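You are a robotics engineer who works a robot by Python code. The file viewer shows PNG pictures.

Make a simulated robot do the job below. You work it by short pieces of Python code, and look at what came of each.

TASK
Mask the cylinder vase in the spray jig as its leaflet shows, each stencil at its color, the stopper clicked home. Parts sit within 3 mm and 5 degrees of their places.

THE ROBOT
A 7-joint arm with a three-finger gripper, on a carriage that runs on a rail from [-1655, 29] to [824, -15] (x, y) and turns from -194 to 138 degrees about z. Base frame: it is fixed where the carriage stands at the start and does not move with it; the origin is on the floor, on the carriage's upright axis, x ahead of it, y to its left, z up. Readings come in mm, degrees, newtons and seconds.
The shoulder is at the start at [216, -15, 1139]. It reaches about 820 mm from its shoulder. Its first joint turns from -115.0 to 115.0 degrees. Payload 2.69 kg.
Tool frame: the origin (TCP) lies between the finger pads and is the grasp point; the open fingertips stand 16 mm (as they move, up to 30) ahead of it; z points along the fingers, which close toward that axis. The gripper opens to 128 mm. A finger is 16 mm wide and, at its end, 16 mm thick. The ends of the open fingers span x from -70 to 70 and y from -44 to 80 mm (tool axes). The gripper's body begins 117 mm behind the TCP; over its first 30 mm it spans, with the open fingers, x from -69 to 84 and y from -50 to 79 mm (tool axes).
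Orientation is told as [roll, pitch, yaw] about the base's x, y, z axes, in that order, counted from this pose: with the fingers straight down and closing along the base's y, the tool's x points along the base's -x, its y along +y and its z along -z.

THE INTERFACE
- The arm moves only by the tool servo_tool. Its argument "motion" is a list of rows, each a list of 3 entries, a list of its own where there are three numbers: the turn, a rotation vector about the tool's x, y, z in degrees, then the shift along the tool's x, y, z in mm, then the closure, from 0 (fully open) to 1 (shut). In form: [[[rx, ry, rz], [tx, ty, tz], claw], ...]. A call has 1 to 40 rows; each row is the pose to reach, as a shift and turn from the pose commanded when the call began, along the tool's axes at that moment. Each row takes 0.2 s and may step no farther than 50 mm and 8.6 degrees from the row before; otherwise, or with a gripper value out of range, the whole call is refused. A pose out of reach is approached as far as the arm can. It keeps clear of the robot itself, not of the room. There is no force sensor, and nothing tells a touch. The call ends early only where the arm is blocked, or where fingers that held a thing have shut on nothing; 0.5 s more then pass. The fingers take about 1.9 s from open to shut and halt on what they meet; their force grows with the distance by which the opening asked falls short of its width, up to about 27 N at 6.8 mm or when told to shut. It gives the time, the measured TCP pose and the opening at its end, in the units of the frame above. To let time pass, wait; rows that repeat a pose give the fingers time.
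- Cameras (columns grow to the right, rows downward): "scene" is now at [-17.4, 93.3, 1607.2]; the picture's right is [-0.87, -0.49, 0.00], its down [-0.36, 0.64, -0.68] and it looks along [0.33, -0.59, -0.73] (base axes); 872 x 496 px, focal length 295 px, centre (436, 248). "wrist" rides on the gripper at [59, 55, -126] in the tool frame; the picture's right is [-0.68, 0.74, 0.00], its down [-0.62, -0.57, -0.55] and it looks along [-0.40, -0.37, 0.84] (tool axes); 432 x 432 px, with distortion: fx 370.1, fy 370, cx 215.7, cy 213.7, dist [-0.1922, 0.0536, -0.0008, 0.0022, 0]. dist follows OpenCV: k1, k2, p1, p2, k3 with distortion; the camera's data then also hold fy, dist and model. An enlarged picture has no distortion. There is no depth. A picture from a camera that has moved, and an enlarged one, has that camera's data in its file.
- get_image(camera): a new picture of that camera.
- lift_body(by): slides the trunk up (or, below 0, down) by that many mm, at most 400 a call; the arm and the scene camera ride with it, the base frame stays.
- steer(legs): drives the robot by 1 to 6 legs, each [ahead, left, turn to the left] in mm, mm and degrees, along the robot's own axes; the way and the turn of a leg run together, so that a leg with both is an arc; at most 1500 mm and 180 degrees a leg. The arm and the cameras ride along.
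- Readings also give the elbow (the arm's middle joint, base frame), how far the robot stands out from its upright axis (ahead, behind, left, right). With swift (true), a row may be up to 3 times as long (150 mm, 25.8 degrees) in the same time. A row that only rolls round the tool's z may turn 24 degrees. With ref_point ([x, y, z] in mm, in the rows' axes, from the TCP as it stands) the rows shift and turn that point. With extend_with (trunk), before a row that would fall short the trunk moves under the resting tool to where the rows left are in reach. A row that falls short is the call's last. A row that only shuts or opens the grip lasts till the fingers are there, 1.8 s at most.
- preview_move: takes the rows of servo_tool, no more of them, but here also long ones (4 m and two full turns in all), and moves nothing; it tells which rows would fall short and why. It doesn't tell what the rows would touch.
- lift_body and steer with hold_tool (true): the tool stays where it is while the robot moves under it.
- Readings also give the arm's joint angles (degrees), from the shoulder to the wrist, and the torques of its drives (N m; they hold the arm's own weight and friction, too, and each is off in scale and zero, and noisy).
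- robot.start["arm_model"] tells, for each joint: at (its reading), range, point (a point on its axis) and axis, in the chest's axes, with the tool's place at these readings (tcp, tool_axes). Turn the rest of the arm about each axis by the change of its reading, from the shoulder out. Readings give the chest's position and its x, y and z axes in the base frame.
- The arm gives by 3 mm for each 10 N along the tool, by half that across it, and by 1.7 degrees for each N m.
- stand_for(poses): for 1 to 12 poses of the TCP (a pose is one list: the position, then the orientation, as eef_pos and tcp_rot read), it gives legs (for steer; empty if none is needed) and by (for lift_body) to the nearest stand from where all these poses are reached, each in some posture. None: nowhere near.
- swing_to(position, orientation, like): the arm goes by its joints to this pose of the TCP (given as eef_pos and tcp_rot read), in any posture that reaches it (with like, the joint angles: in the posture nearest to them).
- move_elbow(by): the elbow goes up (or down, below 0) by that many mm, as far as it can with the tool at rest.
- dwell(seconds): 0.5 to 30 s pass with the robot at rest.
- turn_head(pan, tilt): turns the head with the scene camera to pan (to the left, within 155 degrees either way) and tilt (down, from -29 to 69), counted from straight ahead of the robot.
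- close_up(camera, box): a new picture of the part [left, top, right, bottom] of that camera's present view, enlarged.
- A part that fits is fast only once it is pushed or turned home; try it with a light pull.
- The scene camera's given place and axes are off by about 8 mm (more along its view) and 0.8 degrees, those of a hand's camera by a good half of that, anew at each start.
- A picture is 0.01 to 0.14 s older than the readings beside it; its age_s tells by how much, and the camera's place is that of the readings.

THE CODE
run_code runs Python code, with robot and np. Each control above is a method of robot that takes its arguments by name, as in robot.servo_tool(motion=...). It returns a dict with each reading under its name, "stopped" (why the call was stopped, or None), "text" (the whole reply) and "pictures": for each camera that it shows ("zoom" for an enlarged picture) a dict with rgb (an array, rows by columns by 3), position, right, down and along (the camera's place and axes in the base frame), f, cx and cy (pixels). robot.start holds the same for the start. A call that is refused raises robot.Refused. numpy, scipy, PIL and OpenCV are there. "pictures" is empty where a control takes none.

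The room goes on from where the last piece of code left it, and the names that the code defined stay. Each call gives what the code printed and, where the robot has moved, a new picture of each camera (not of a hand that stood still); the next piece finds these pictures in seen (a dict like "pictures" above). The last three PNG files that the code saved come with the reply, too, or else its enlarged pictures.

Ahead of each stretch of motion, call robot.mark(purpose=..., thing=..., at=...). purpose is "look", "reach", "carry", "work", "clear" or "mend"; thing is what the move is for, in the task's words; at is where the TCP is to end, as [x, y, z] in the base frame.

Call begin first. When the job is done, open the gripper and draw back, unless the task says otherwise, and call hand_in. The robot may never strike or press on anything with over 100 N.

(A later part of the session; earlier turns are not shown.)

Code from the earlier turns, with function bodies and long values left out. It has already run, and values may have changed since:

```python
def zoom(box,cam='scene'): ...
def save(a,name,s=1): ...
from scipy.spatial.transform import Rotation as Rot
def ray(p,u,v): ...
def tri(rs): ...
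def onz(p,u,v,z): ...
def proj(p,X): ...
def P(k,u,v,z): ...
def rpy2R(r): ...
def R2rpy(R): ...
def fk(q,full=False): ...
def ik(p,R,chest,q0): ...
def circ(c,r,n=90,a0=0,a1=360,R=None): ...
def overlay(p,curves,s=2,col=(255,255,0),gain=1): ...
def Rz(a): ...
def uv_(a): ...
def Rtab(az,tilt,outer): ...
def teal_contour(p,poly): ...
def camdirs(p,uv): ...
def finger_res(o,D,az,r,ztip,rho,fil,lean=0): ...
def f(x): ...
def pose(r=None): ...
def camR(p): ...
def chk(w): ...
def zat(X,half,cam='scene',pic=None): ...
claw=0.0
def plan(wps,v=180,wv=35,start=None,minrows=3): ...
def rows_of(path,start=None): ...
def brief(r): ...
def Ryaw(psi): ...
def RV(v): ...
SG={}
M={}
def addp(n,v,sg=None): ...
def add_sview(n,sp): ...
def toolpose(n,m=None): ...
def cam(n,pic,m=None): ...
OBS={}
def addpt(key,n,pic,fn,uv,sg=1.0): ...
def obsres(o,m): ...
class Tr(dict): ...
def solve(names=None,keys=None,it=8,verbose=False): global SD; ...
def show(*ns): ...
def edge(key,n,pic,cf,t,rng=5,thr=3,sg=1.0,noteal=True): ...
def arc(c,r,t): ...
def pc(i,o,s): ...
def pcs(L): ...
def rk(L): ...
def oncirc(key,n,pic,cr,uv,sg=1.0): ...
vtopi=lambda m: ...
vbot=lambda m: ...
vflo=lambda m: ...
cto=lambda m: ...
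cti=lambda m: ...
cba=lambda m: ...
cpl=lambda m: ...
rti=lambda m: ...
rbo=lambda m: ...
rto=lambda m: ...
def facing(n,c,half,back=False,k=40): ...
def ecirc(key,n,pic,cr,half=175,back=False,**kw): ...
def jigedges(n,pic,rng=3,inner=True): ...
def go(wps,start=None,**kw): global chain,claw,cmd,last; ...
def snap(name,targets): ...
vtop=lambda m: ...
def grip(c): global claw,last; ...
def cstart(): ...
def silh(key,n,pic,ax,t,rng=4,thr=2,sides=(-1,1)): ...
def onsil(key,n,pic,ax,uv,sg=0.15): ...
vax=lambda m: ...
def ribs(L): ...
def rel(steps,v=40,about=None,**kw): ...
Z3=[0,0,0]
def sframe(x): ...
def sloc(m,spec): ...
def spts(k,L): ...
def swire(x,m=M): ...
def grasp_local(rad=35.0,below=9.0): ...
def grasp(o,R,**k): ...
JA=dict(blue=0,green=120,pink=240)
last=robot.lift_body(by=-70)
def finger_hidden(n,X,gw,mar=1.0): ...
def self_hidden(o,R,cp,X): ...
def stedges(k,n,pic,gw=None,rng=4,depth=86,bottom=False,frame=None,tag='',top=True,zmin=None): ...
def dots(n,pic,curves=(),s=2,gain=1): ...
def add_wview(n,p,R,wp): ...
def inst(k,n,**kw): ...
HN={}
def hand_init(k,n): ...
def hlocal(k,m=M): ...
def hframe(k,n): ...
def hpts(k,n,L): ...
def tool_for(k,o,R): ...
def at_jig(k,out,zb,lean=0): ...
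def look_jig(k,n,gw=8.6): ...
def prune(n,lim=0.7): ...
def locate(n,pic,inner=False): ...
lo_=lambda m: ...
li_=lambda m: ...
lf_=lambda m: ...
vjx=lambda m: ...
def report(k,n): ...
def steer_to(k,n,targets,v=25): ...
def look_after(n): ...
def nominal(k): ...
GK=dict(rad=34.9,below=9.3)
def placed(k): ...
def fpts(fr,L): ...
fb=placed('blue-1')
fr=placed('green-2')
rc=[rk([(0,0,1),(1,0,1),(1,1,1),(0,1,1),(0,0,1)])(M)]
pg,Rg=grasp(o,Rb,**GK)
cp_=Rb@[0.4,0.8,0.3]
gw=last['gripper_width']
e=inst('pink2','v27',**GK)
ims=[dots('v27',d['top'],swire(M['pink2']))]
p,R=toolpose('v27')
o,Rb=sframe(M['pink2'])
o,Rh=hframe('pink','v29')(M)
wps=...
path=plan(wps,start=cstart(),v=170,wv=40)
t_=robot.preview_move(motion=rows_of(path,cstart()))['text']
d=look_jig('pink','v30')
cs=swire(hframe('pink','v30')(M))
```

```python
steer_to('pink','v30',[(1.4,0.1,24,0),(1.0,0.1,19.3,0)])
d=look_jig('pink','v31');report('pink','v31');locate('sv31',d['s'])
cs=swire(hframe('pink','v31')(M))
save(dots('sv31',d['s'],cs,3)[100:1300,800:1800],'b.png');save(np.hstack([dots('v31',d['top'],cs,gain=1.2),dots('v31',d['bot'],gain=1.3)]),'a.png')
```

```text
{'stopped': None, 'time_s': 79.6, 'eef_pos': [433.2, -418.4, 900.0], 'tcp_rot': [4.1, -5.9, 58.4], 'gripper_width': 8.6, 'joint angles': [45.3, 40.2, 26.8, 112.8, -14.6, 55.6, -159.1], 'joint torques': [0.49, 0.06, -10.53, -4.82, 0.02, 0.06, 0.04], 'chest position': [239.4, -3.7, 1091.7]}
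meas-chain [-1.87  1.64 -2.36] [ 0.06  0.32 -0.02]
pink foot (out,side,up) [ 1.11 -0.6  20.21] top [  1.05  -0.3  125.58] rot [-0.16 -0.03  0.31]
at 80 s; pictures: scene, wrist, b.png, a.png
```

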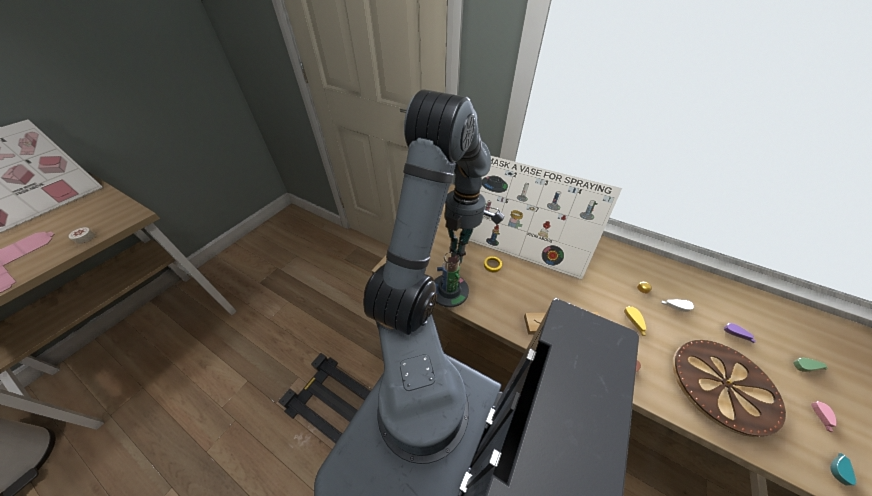

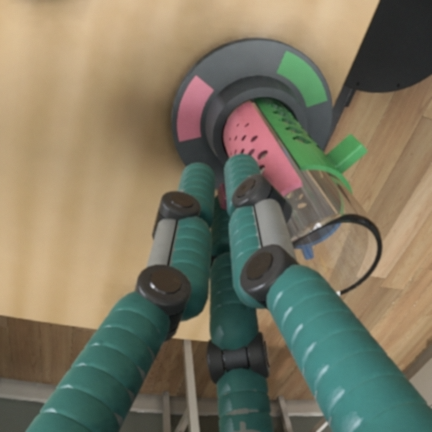

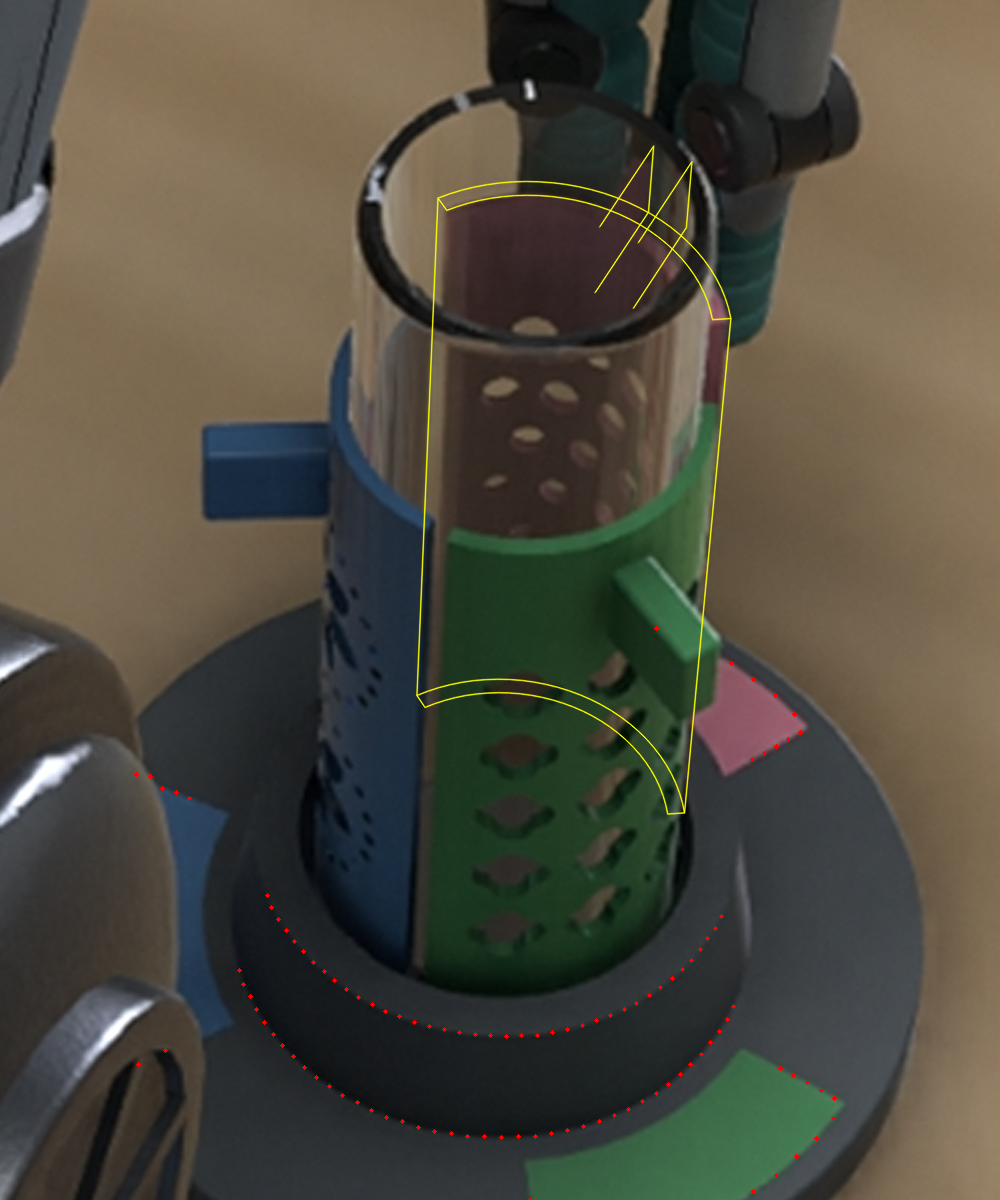

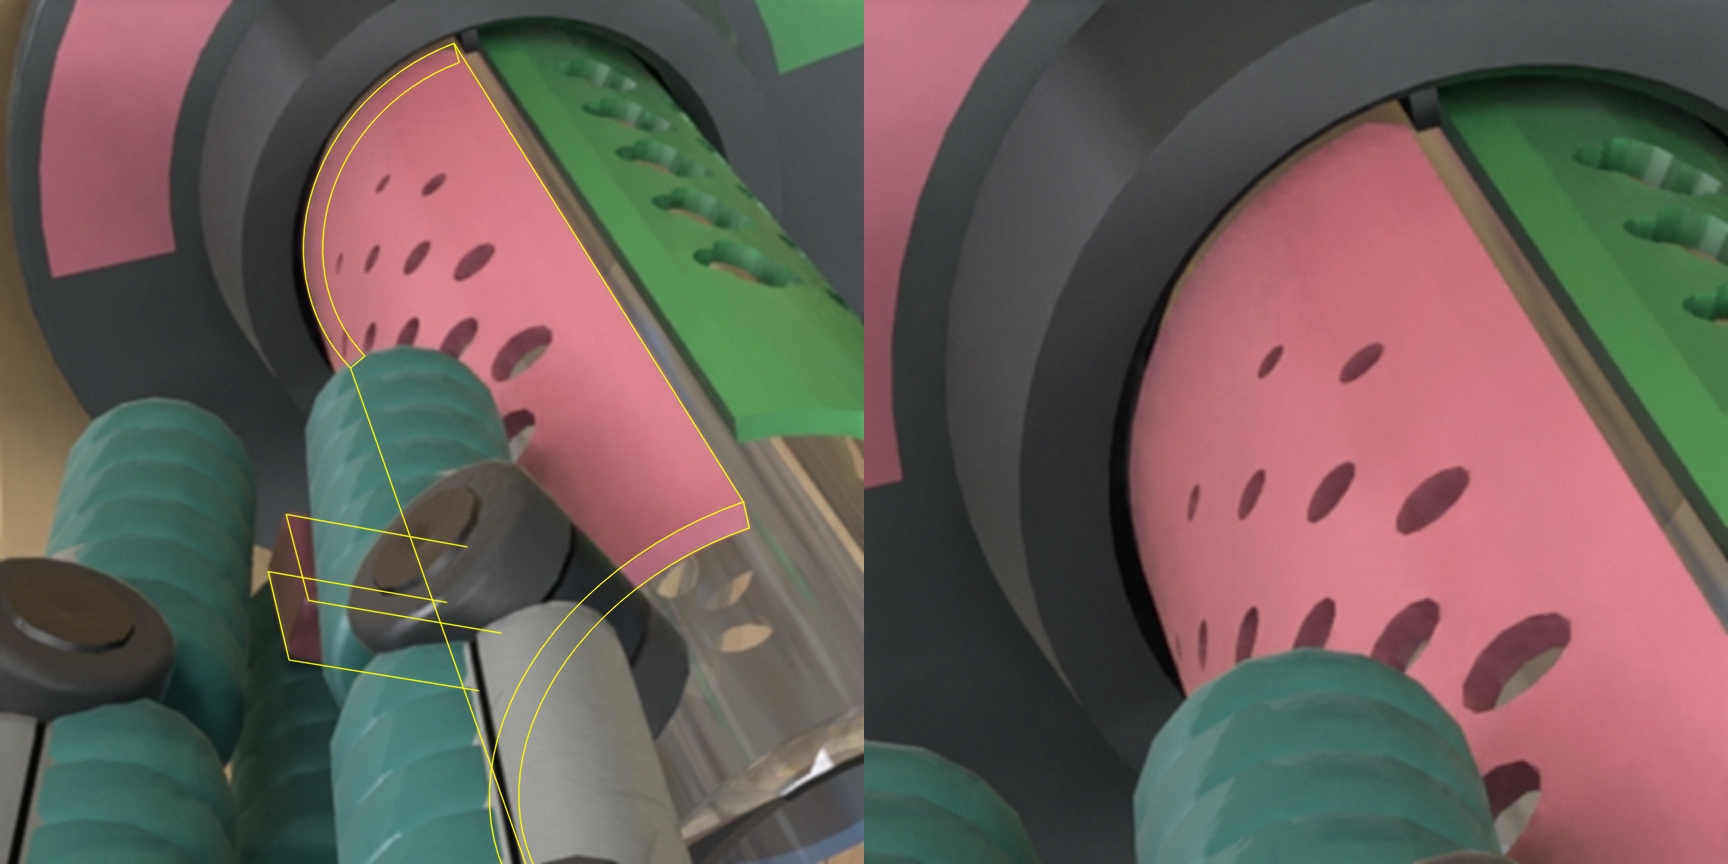

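```python
steer_to('pink','v31',[(0.45,0.2,17.5,0),(0.2,0.2,6.7,0)],v=14)
d=look_jig('pink','v32');report('pink','v32');locate('sv32',d['s'])
cs=swire(hframe('pink','v32')(M))
save(dots('sv32',d['s'],cs,3)[100:1300,800:1800],'b.png');save(np.hstack([dots('v32',d['top'],cs,gain=1.2),dots('v32',d['bot'],gain=1.3)]),'a.png')
```

```text
{'stopped': None, 'time_s': 81.3, 'eef_pos': [433.2, -418.1, 887.7], 'tcp_rot': [3.5, -6.1, 57.9], 'gripper_width': 8.6, 'joint angles': [45.1, 41.1, 28.3, 114.0, -12.7, 52.2, -158.9], 'joint torques': [1.04, -0.14, -8.65, -3.99, -0.12, -0.07, 0.01], 'chest position': [239.3, -3.4, 1091.9]}
meas-chain [-2.26  1.11 -1.14] [-0.11 -0.13 -0.27]
pink foot (out,side,up) [0.74 0.69 7.84] top [  0.41  -0.12 113.2 ] rot [ 0.44 -0.17 -0.19]
at 81 s; pictures: scene, wrist, b.png, a.png
```

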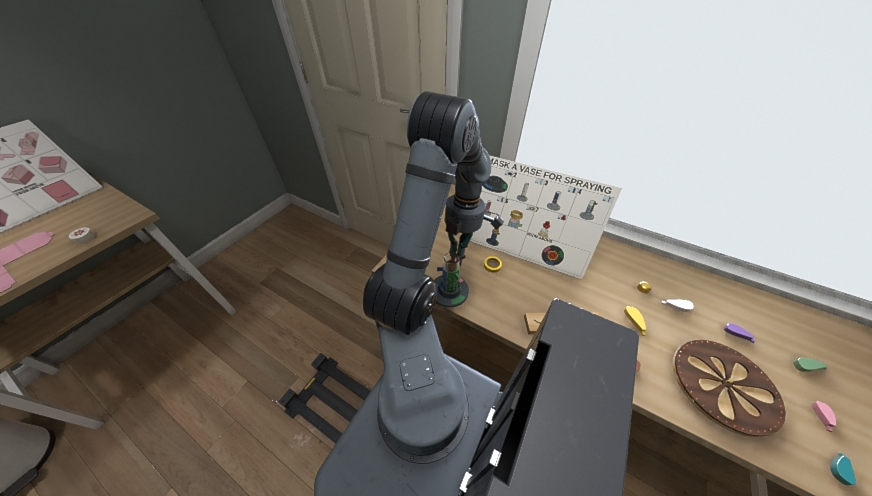

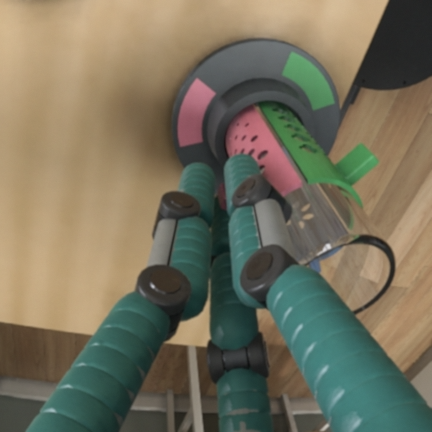

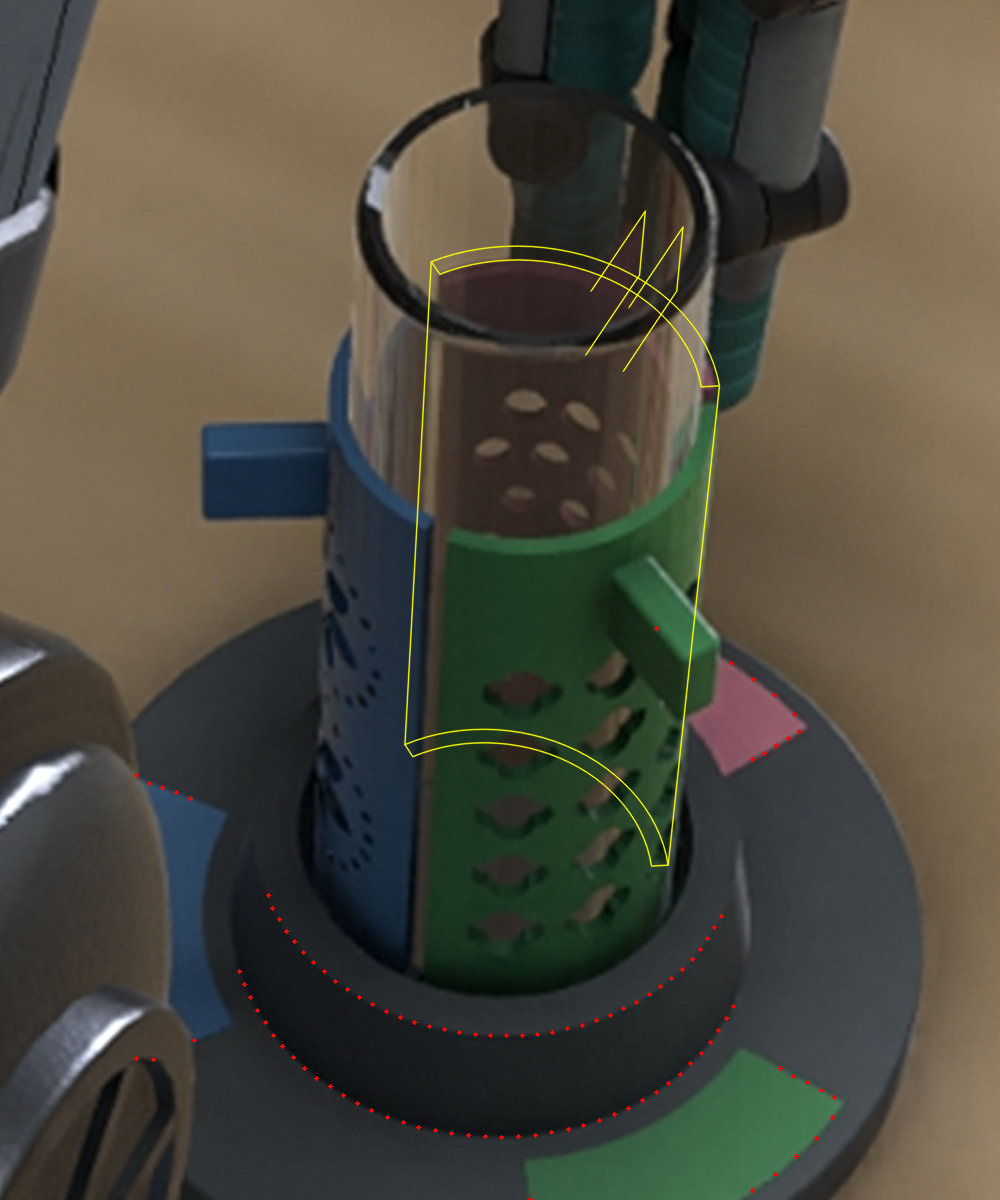

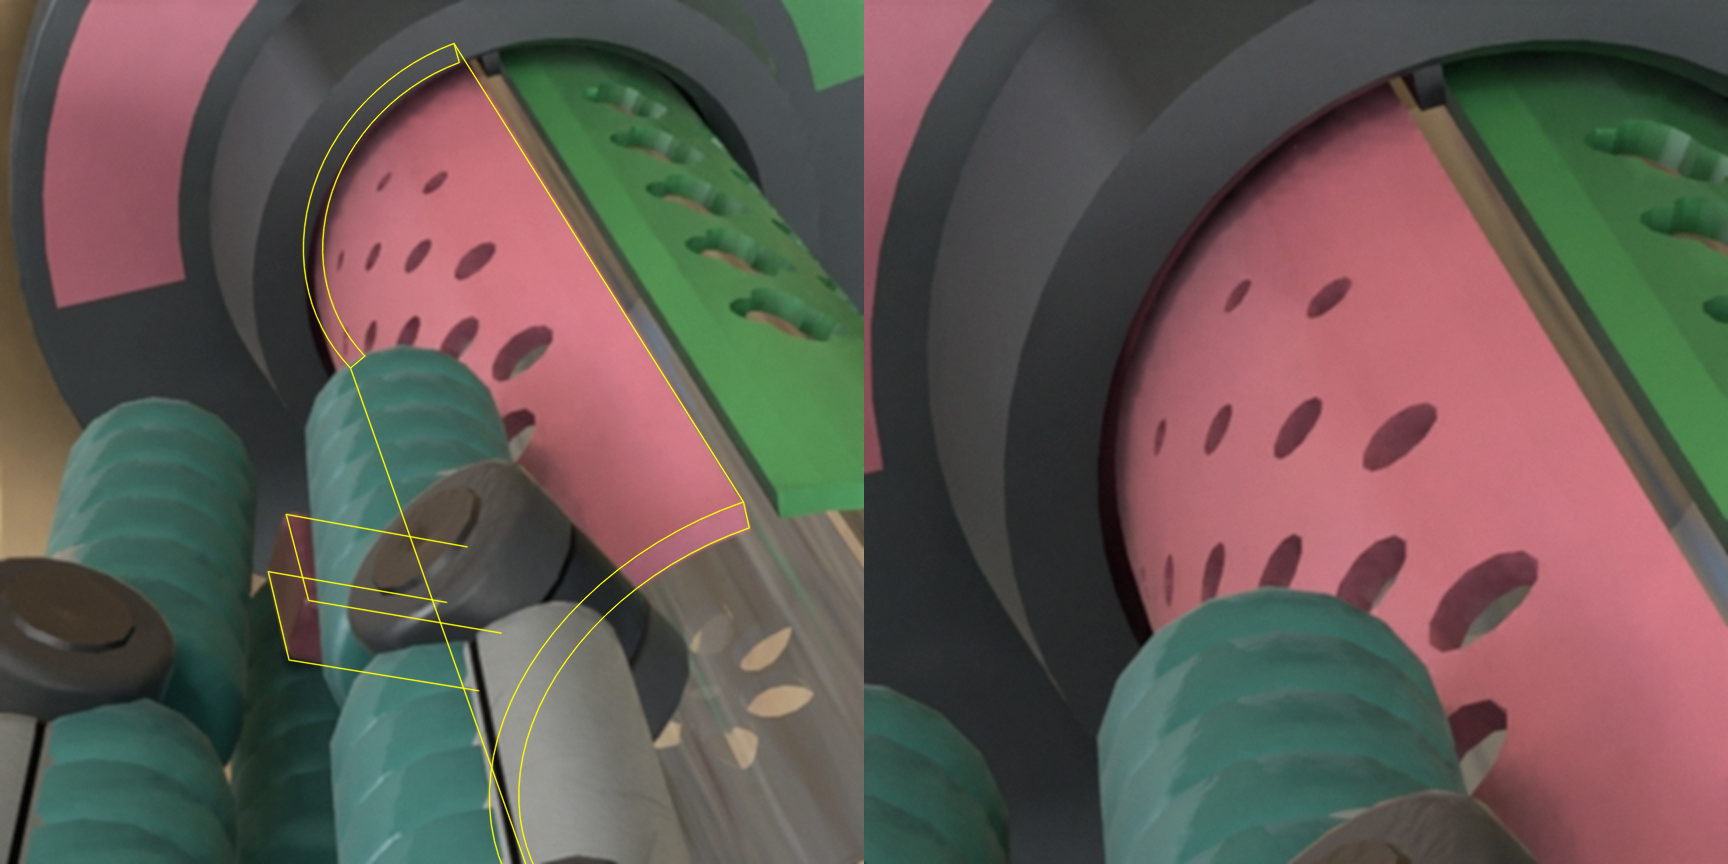

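```python
u=uv_(M['jig'][3]+240);p,R=cstart()
robot.mark(purpose='clear',thing='pink stencil',at=(p+45*u+[0,0,10]).tolist())
grip(0.81)
d=look_after('v33');d['jig']=zat(M['jig'][:3]+[0,0,8],105,'wrist',cam('v33',d['w']));locate('v33',d['jig']);d['top']=zat(M['jig'][:3]+[0,0,85]+10*u,75,'wrist',cam('v33',d['w']))
addp('pink-1',[0,0,-0.8,0,0.1,0],[.5,.5,1,1,3,2]);fp=placed('pink-1')
for rng in (8,4,2.5):
    stedges('pink-1','v33',d['top'],last['gripper_width'],rng,depth=90,frame=fp);solve(['pink-1'])
show('pink-1');cs=swire(fp(M))+swire(fr(M))
save(dots('sv33',d['s'],cs+swire(fb(M)),3)[100:1300,800:1800],'b.png');save(np.hstack([dots('v33',d['top'],cs,gain=1.2),dots('v33',d['jig'],gain=1.2)]),'a.png')
```

```text
{'stopped': None, 'time_s': 82.1, 'eef_pos': [434.3, -416.3, 885.7], 'tcp_rot': [3.4, -6.1, 58.0], 'gripper_width': 24.3, 'joint angles': [45.1, 41.3, 28.4, 114.3, -12.5, 51.7, -158.9], 'joint torques': [0.14, -0.29, -10.84, -4.25, -0.02, 0.19, 0.01], 'chest position': [239.4, -3.7, 1091.7]}
pink-1 [ 0.03 -0.12 -0.11  0.78 -0.12 -3.14] +- [0.38 0.32 0.62 0.31 0.23 1.08]
at 82 s; pictures: scene, wrist, b.png, a.png
```

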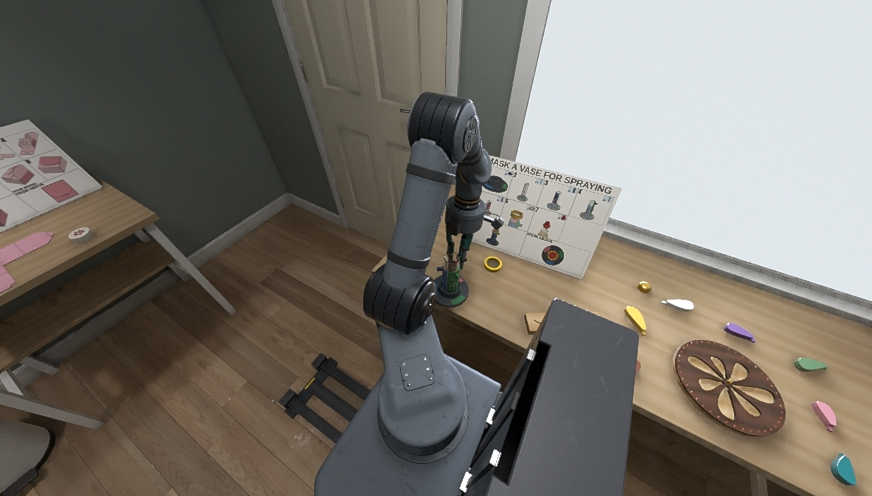

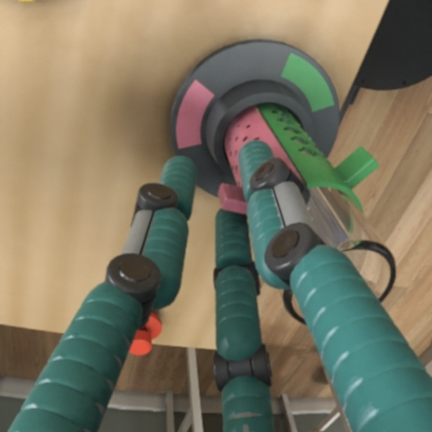

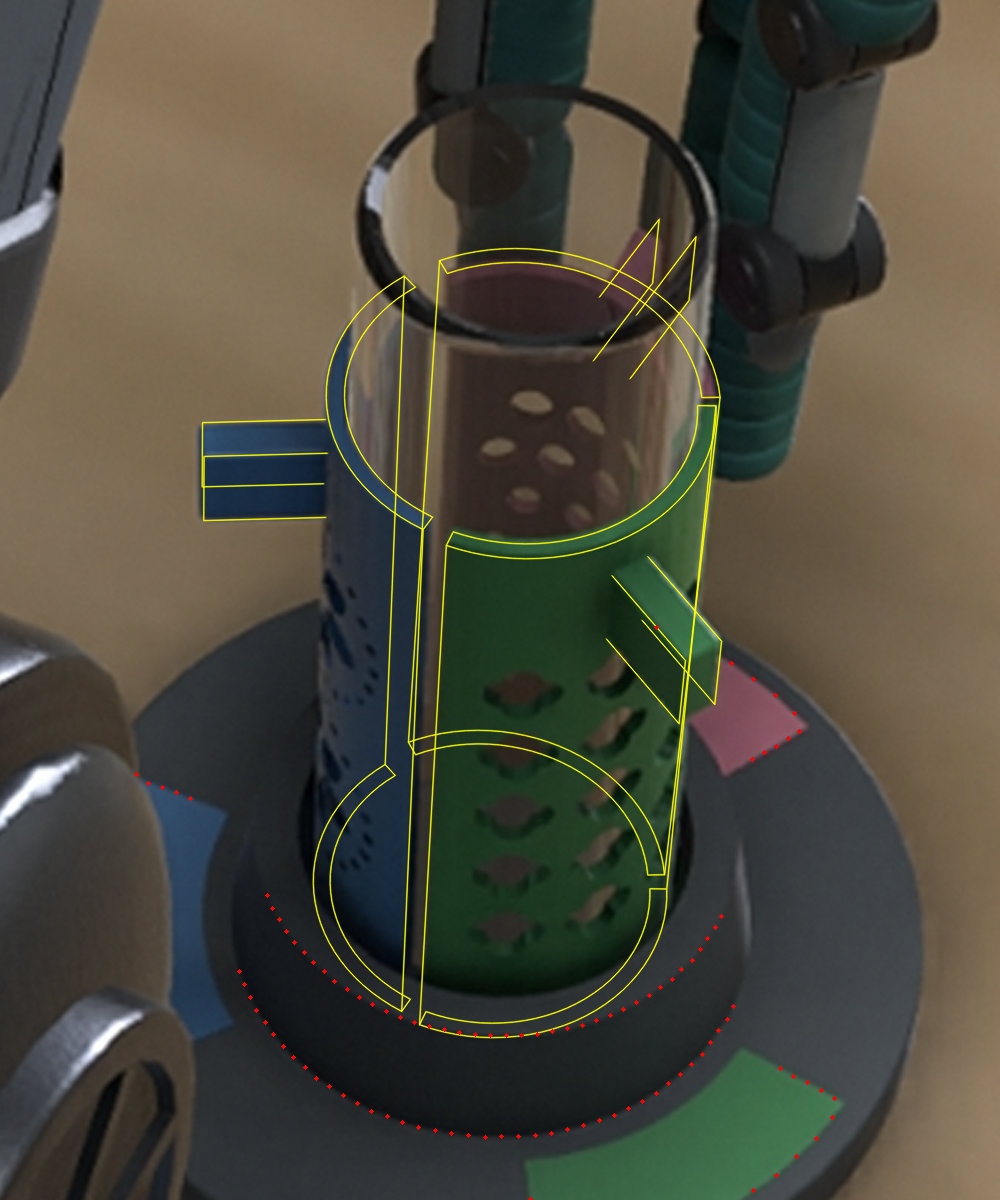

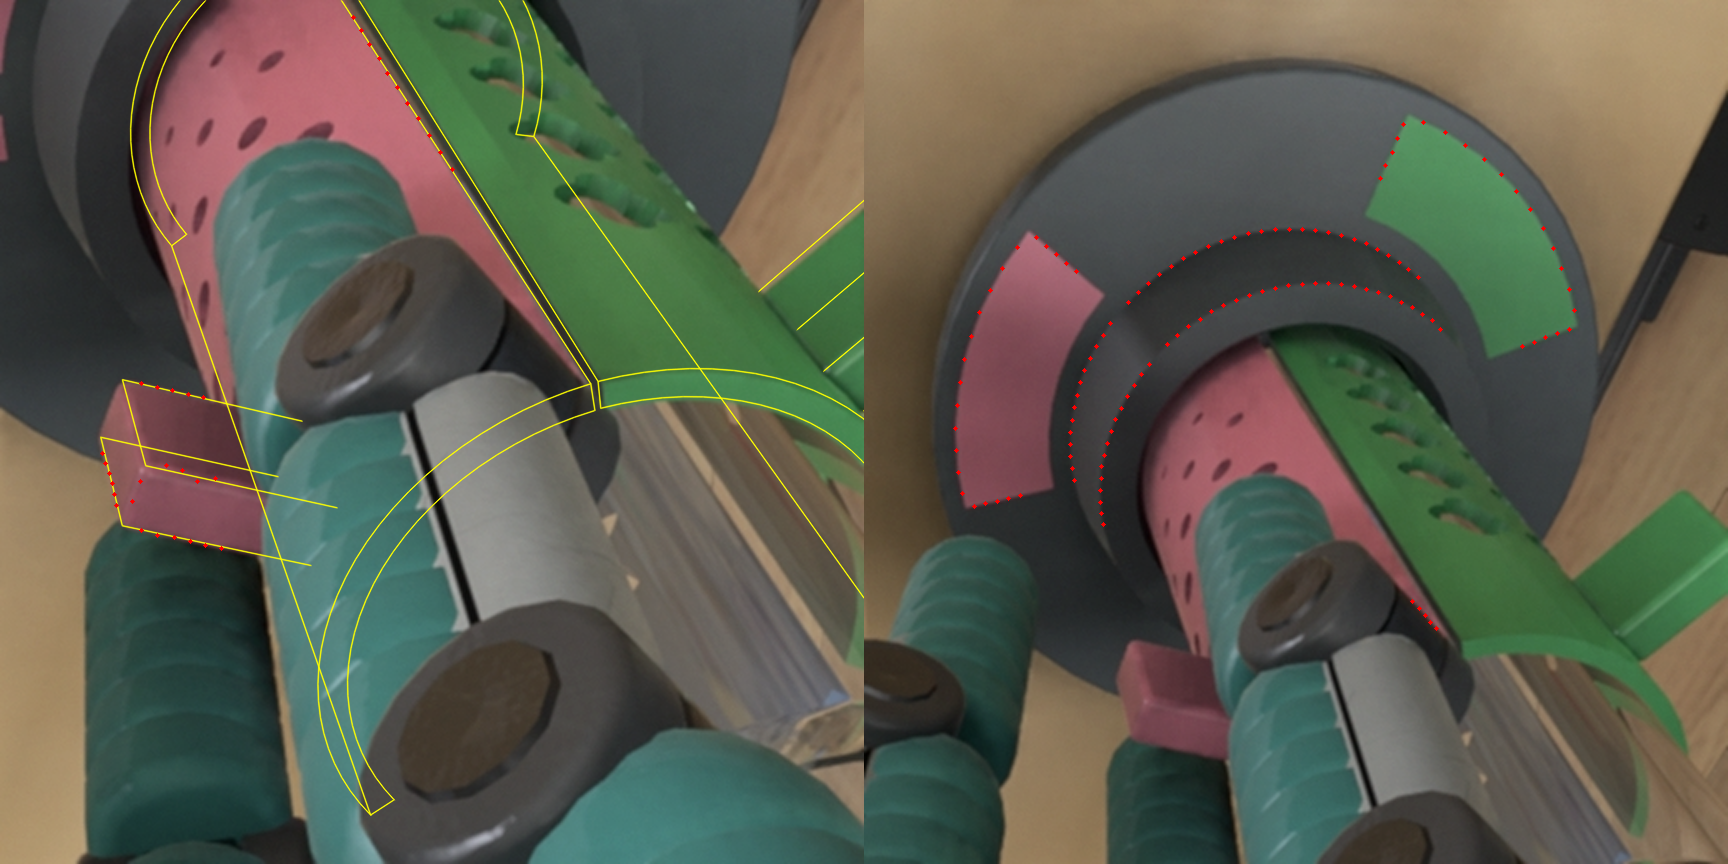

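```python
p,R=cstart()
go([(p+7*u+[0,0,1],R,claw,20),(p+48*u+[0,0,12],R,claw,80)],start=(p,R))
d=look_after('v34');d['top']=zat(M['jig'][:3]+[0,0,100]+5*u,80,'wrist',cam('v34',d['w']))
for k,src in(('pink-2','pink-1'),('green-3','green-2'),('blue-2','blue-1')): addp(k,[0,0,-.7,0,0,0],[.5,.7,1,1,3,2]);M[k][:]=M[src]
M['pink-2'][:]=[0,-0.5,-0.6,0.1,0,-1.5]
fp,fr,fb=placed('pink-2'),placed('green-3'),placed('blue-2')
for rng in (6,3,2):
    for k,f_ in(('pink-2',fp),('green-3',fr)): stedges(k,'v34',d['top'],last['gripper_width'],rng,depth=90,frame=f_)
    for k,f_ in(('blue-2',fb),('green-3',fr)): stedges(k,'sv34',d['s'],None,rng*.6,depth=90,frame=f_)
    solve(['pink-2','green-3','blue-2'])
show('pink-2','green-3','blue-2');cs=swire(fp(M))+swire(fr(M))+swire(fb(M))
save(np.hstack([dots('sv34',d['s'],cs,3)[100:1300,900:1700],overlay(d['s'],[],3)[100:1300,900:1700]]),'b.png');save(np.hstack([dots('v34',d['top'],cs,gain=1.2),overlay(d['top'],[],gain=1.2)]),'a.png')
```

```text
{'stopped': None, 'time_s': 83.9, 'eef_pos': [433.7, -465.6, 898.0], 'tcp_rot': [3.6, -6.1, 58.0], 'gripper_width': 24.3, 'joint angles': [49.8, 35.3, 32.9, 101.3, -15.6, 61.8, -160.7], 'joint torques': [0.34, 0.22, -12.01, -5.22, 0.02, 0.06, 0.04], 'chest position': [239.5, -3.9, 1091.7]}
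meas-chain [-2.11  1.59 -2.92] [-0.06 -0.05 -0.16]
pink-2 [ 0.11  0.8  -0.89  0.85 -0.58 -1.07] +- [0.47 0.28 0.75 0.25 0.42 0.38]
green-3 [ 0.88 -0.23 -0.44 -0.32 -0.63  2.03] +- [0.14 0.23 0.06 0.14 0.08 0.13]
blue-2 [ 0.49 -0.33 -0.33 -0.42 -0.29  2.48] +- [0.24 0.6  0.78 0.38 0.15 0.26]
at 84 s; pictures: scene, wrist, b.png, a.png
```

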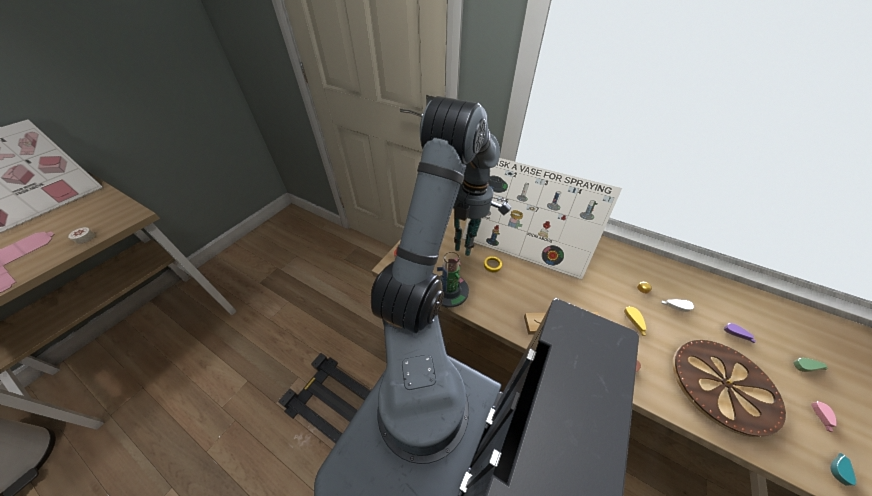

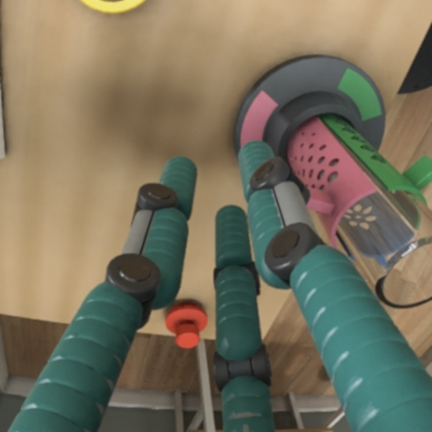

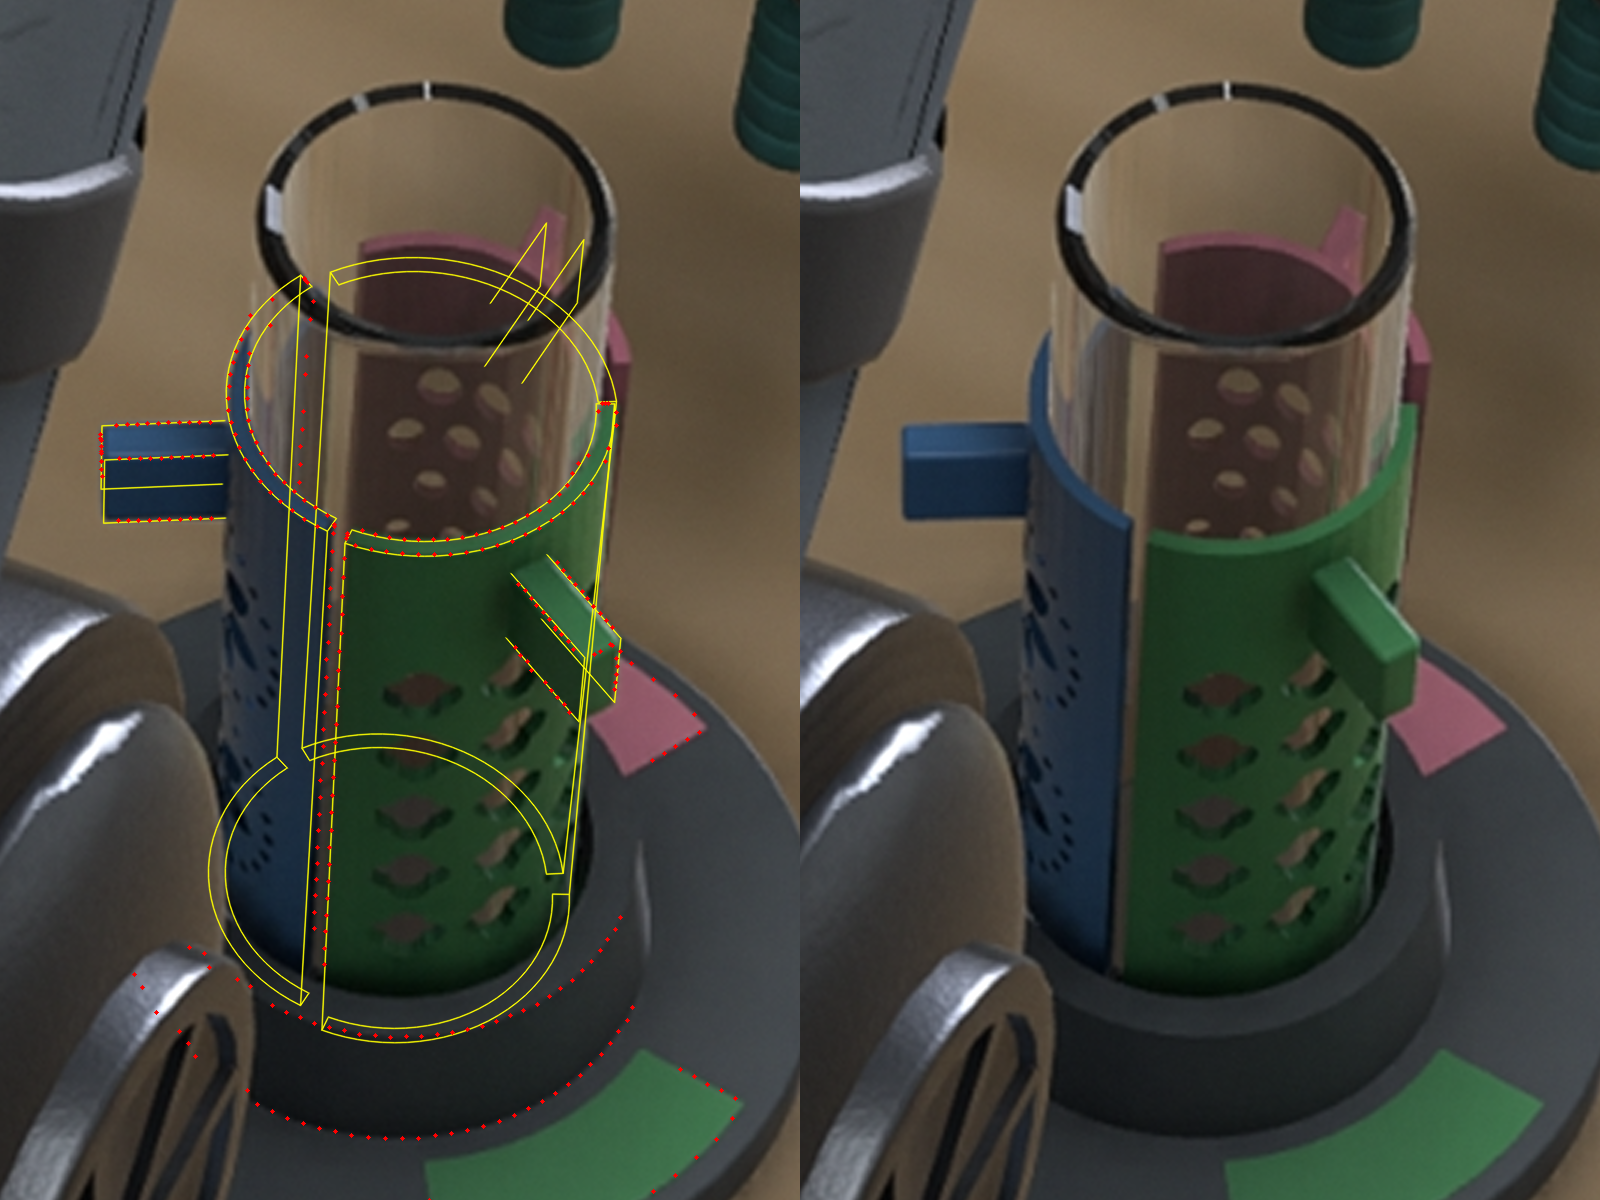

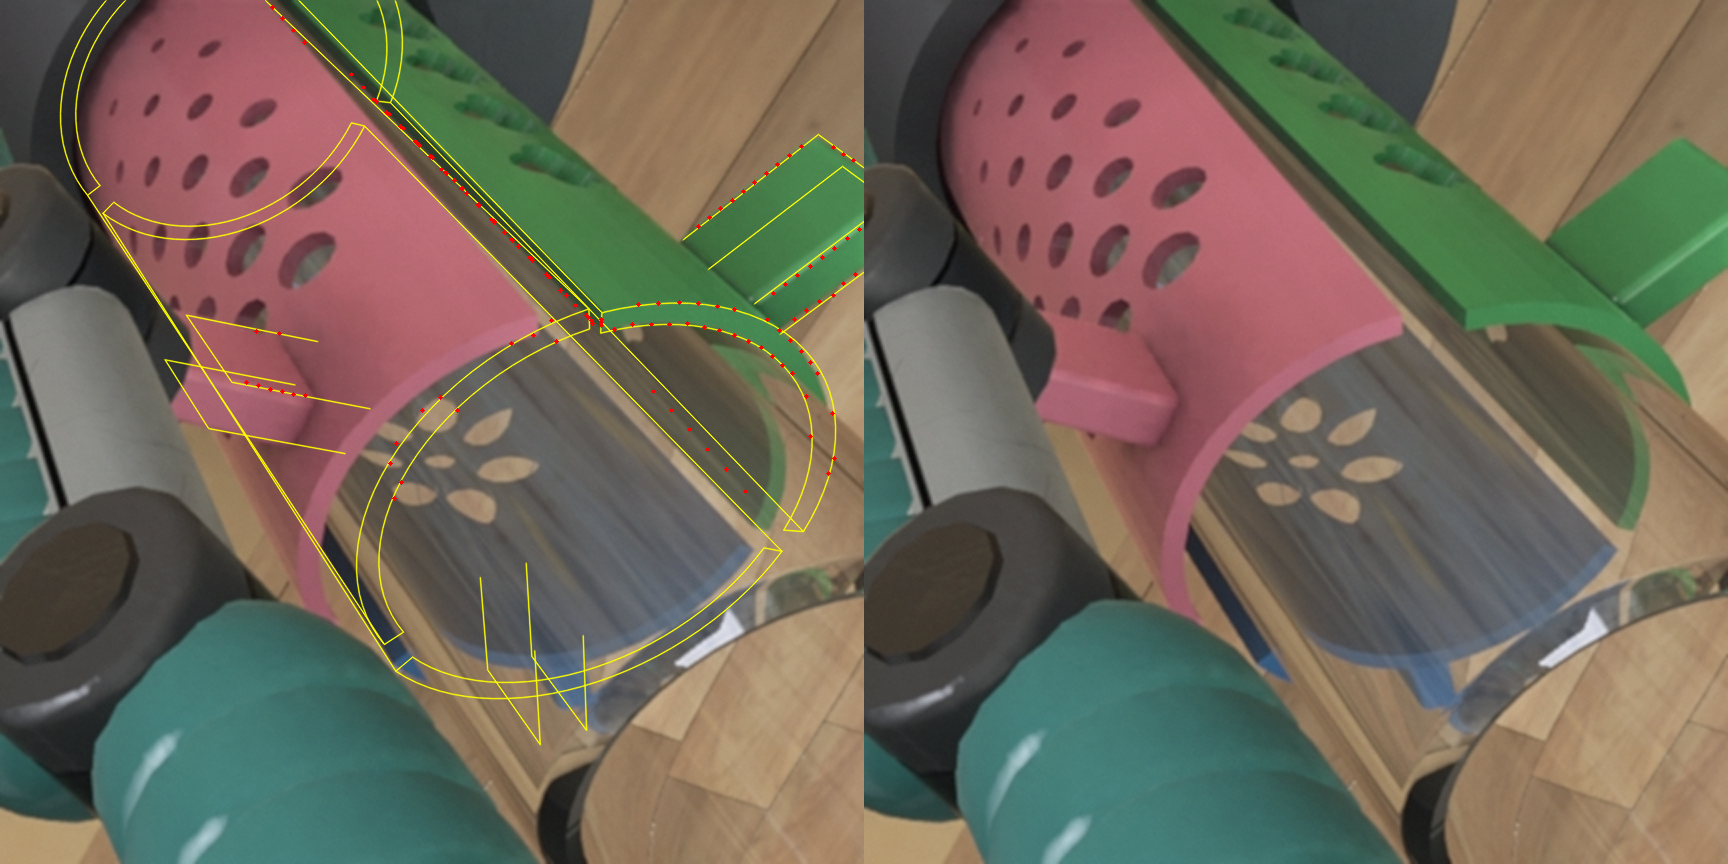

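```python
for k in [k for k in OBS if k.startswith('pink-2')]: OBS.pop(k)
addp('pink-2',[0,0,-.7,0,2.5,0],[.7,.7,1.5,1.5,5,2])
addpt('pink-2_v34','v34',d['top'],fpts(fp,[('o',-1),('i',-1)]),np.array([(1400-864,311),(1402-864,331)])/2,.6)
addpt('pink-2_sv34','sv34',d['s'],fpts(fp,[('o',-1)]),np.array([(631+900,361+100)])/3,.6)
solve(['pink-2']);show('pink-2')
for rng in (6,3,2):
    stedges('pink-2','v34',d['top'],last['gripper_width'],rng,depth=90,frame=fp);solve(['pink-2'])
show('pink-2','d_v34')
z2=zat(M['jig'][:3]+[0,0,100]+5*u,80,'wrist',cam('v34',d['w']))
zf=zat(M['jig'][:3]+[0,0,22]+14*u,42,'wrist',cam('v34',d['w']))
d['stop']=zat([655,-425,780],36,'wrist',cam('v34',d['w']))
save(np.hstack([dots('v34',d['top'],swire(fp(M)),gain=1.2),dots('v34',z2,swire(fp(M)),gain=1.2)]),'a.png')
save(np.hstack([overlay(zf,[],gain=1.6),overlay(d['stop'],[])]),'b.png')
```

```text
pink-2 [ 0.    0.01 -0.6  -0.12  2.45  0.24] +- [0.7  0.68 0.25 0.39 0.51 1.76]
pink-2 [ 0.03 -0.41 -0.7  -0.16  2.79 -2.6 ] +- [0.6  0.37 0.24 0.21 0.34 0.33]
d_v34 [ 0.33  0.58  0.21  0.05 -0.03  0.01] +- None
at 84 s; pictures: a.png, b.png
```

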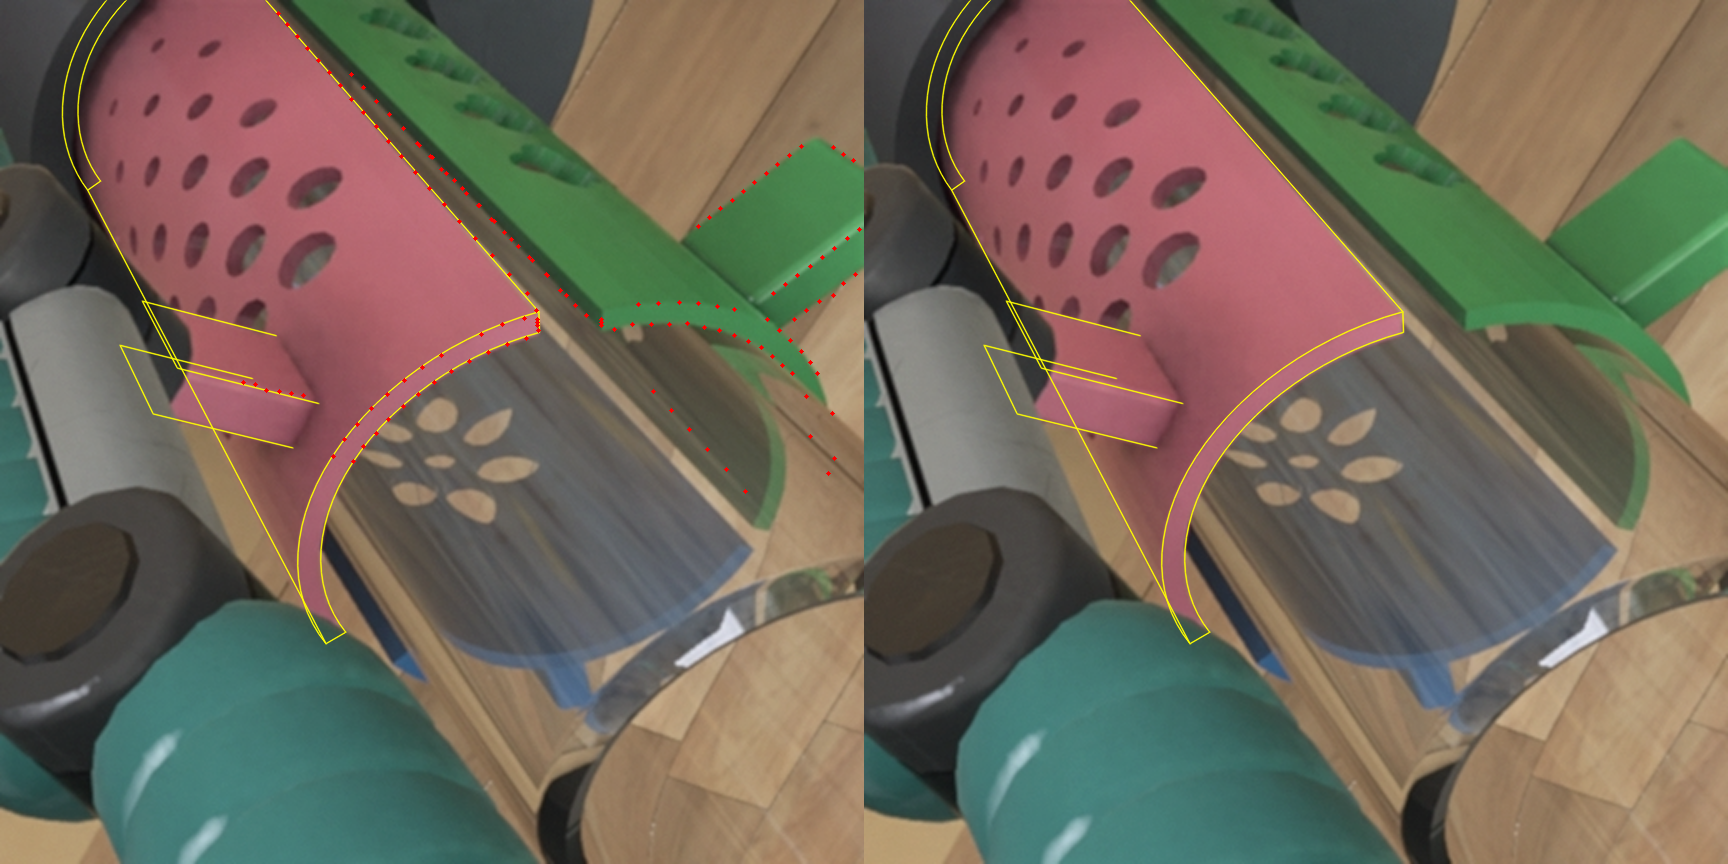

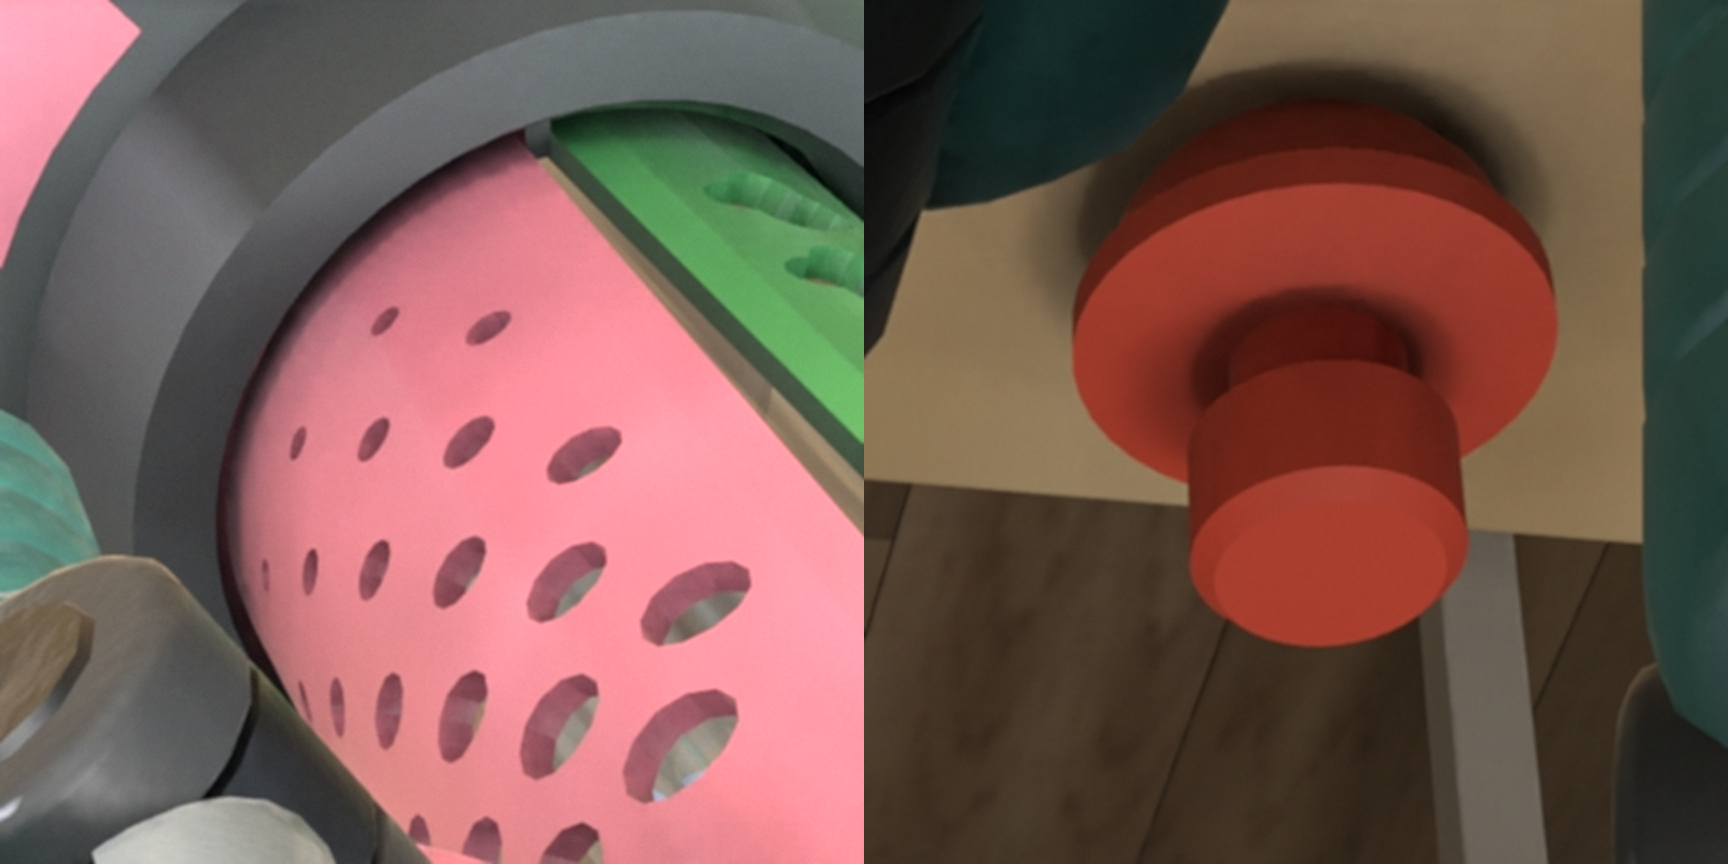

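```python
ims=[]
for i in range(2):
    r=robot.dwell(seconds=1.0)
    z2=zat(M['jig'][:3]+[0,0,100]+5*u,80,'wrist',cam('v34',d['w']));ims.append(dots('v34',z2,swire(fp(M))+swire(fr(M)),gain=1.2))
save(np.hstack(ims),'a.png')
zs=zat(M['jig'][:3]+[0,0,62],33,pic=cam('sv34',d['sp']));save(dots('sv34',zs,swire(fp(M))+swire(fr(M))+swire(fb(M)),3)[100:1300,900:1700],'b.png')
```

```text
at 86 s; pictures: scene, wrist, a.png, b.png
```

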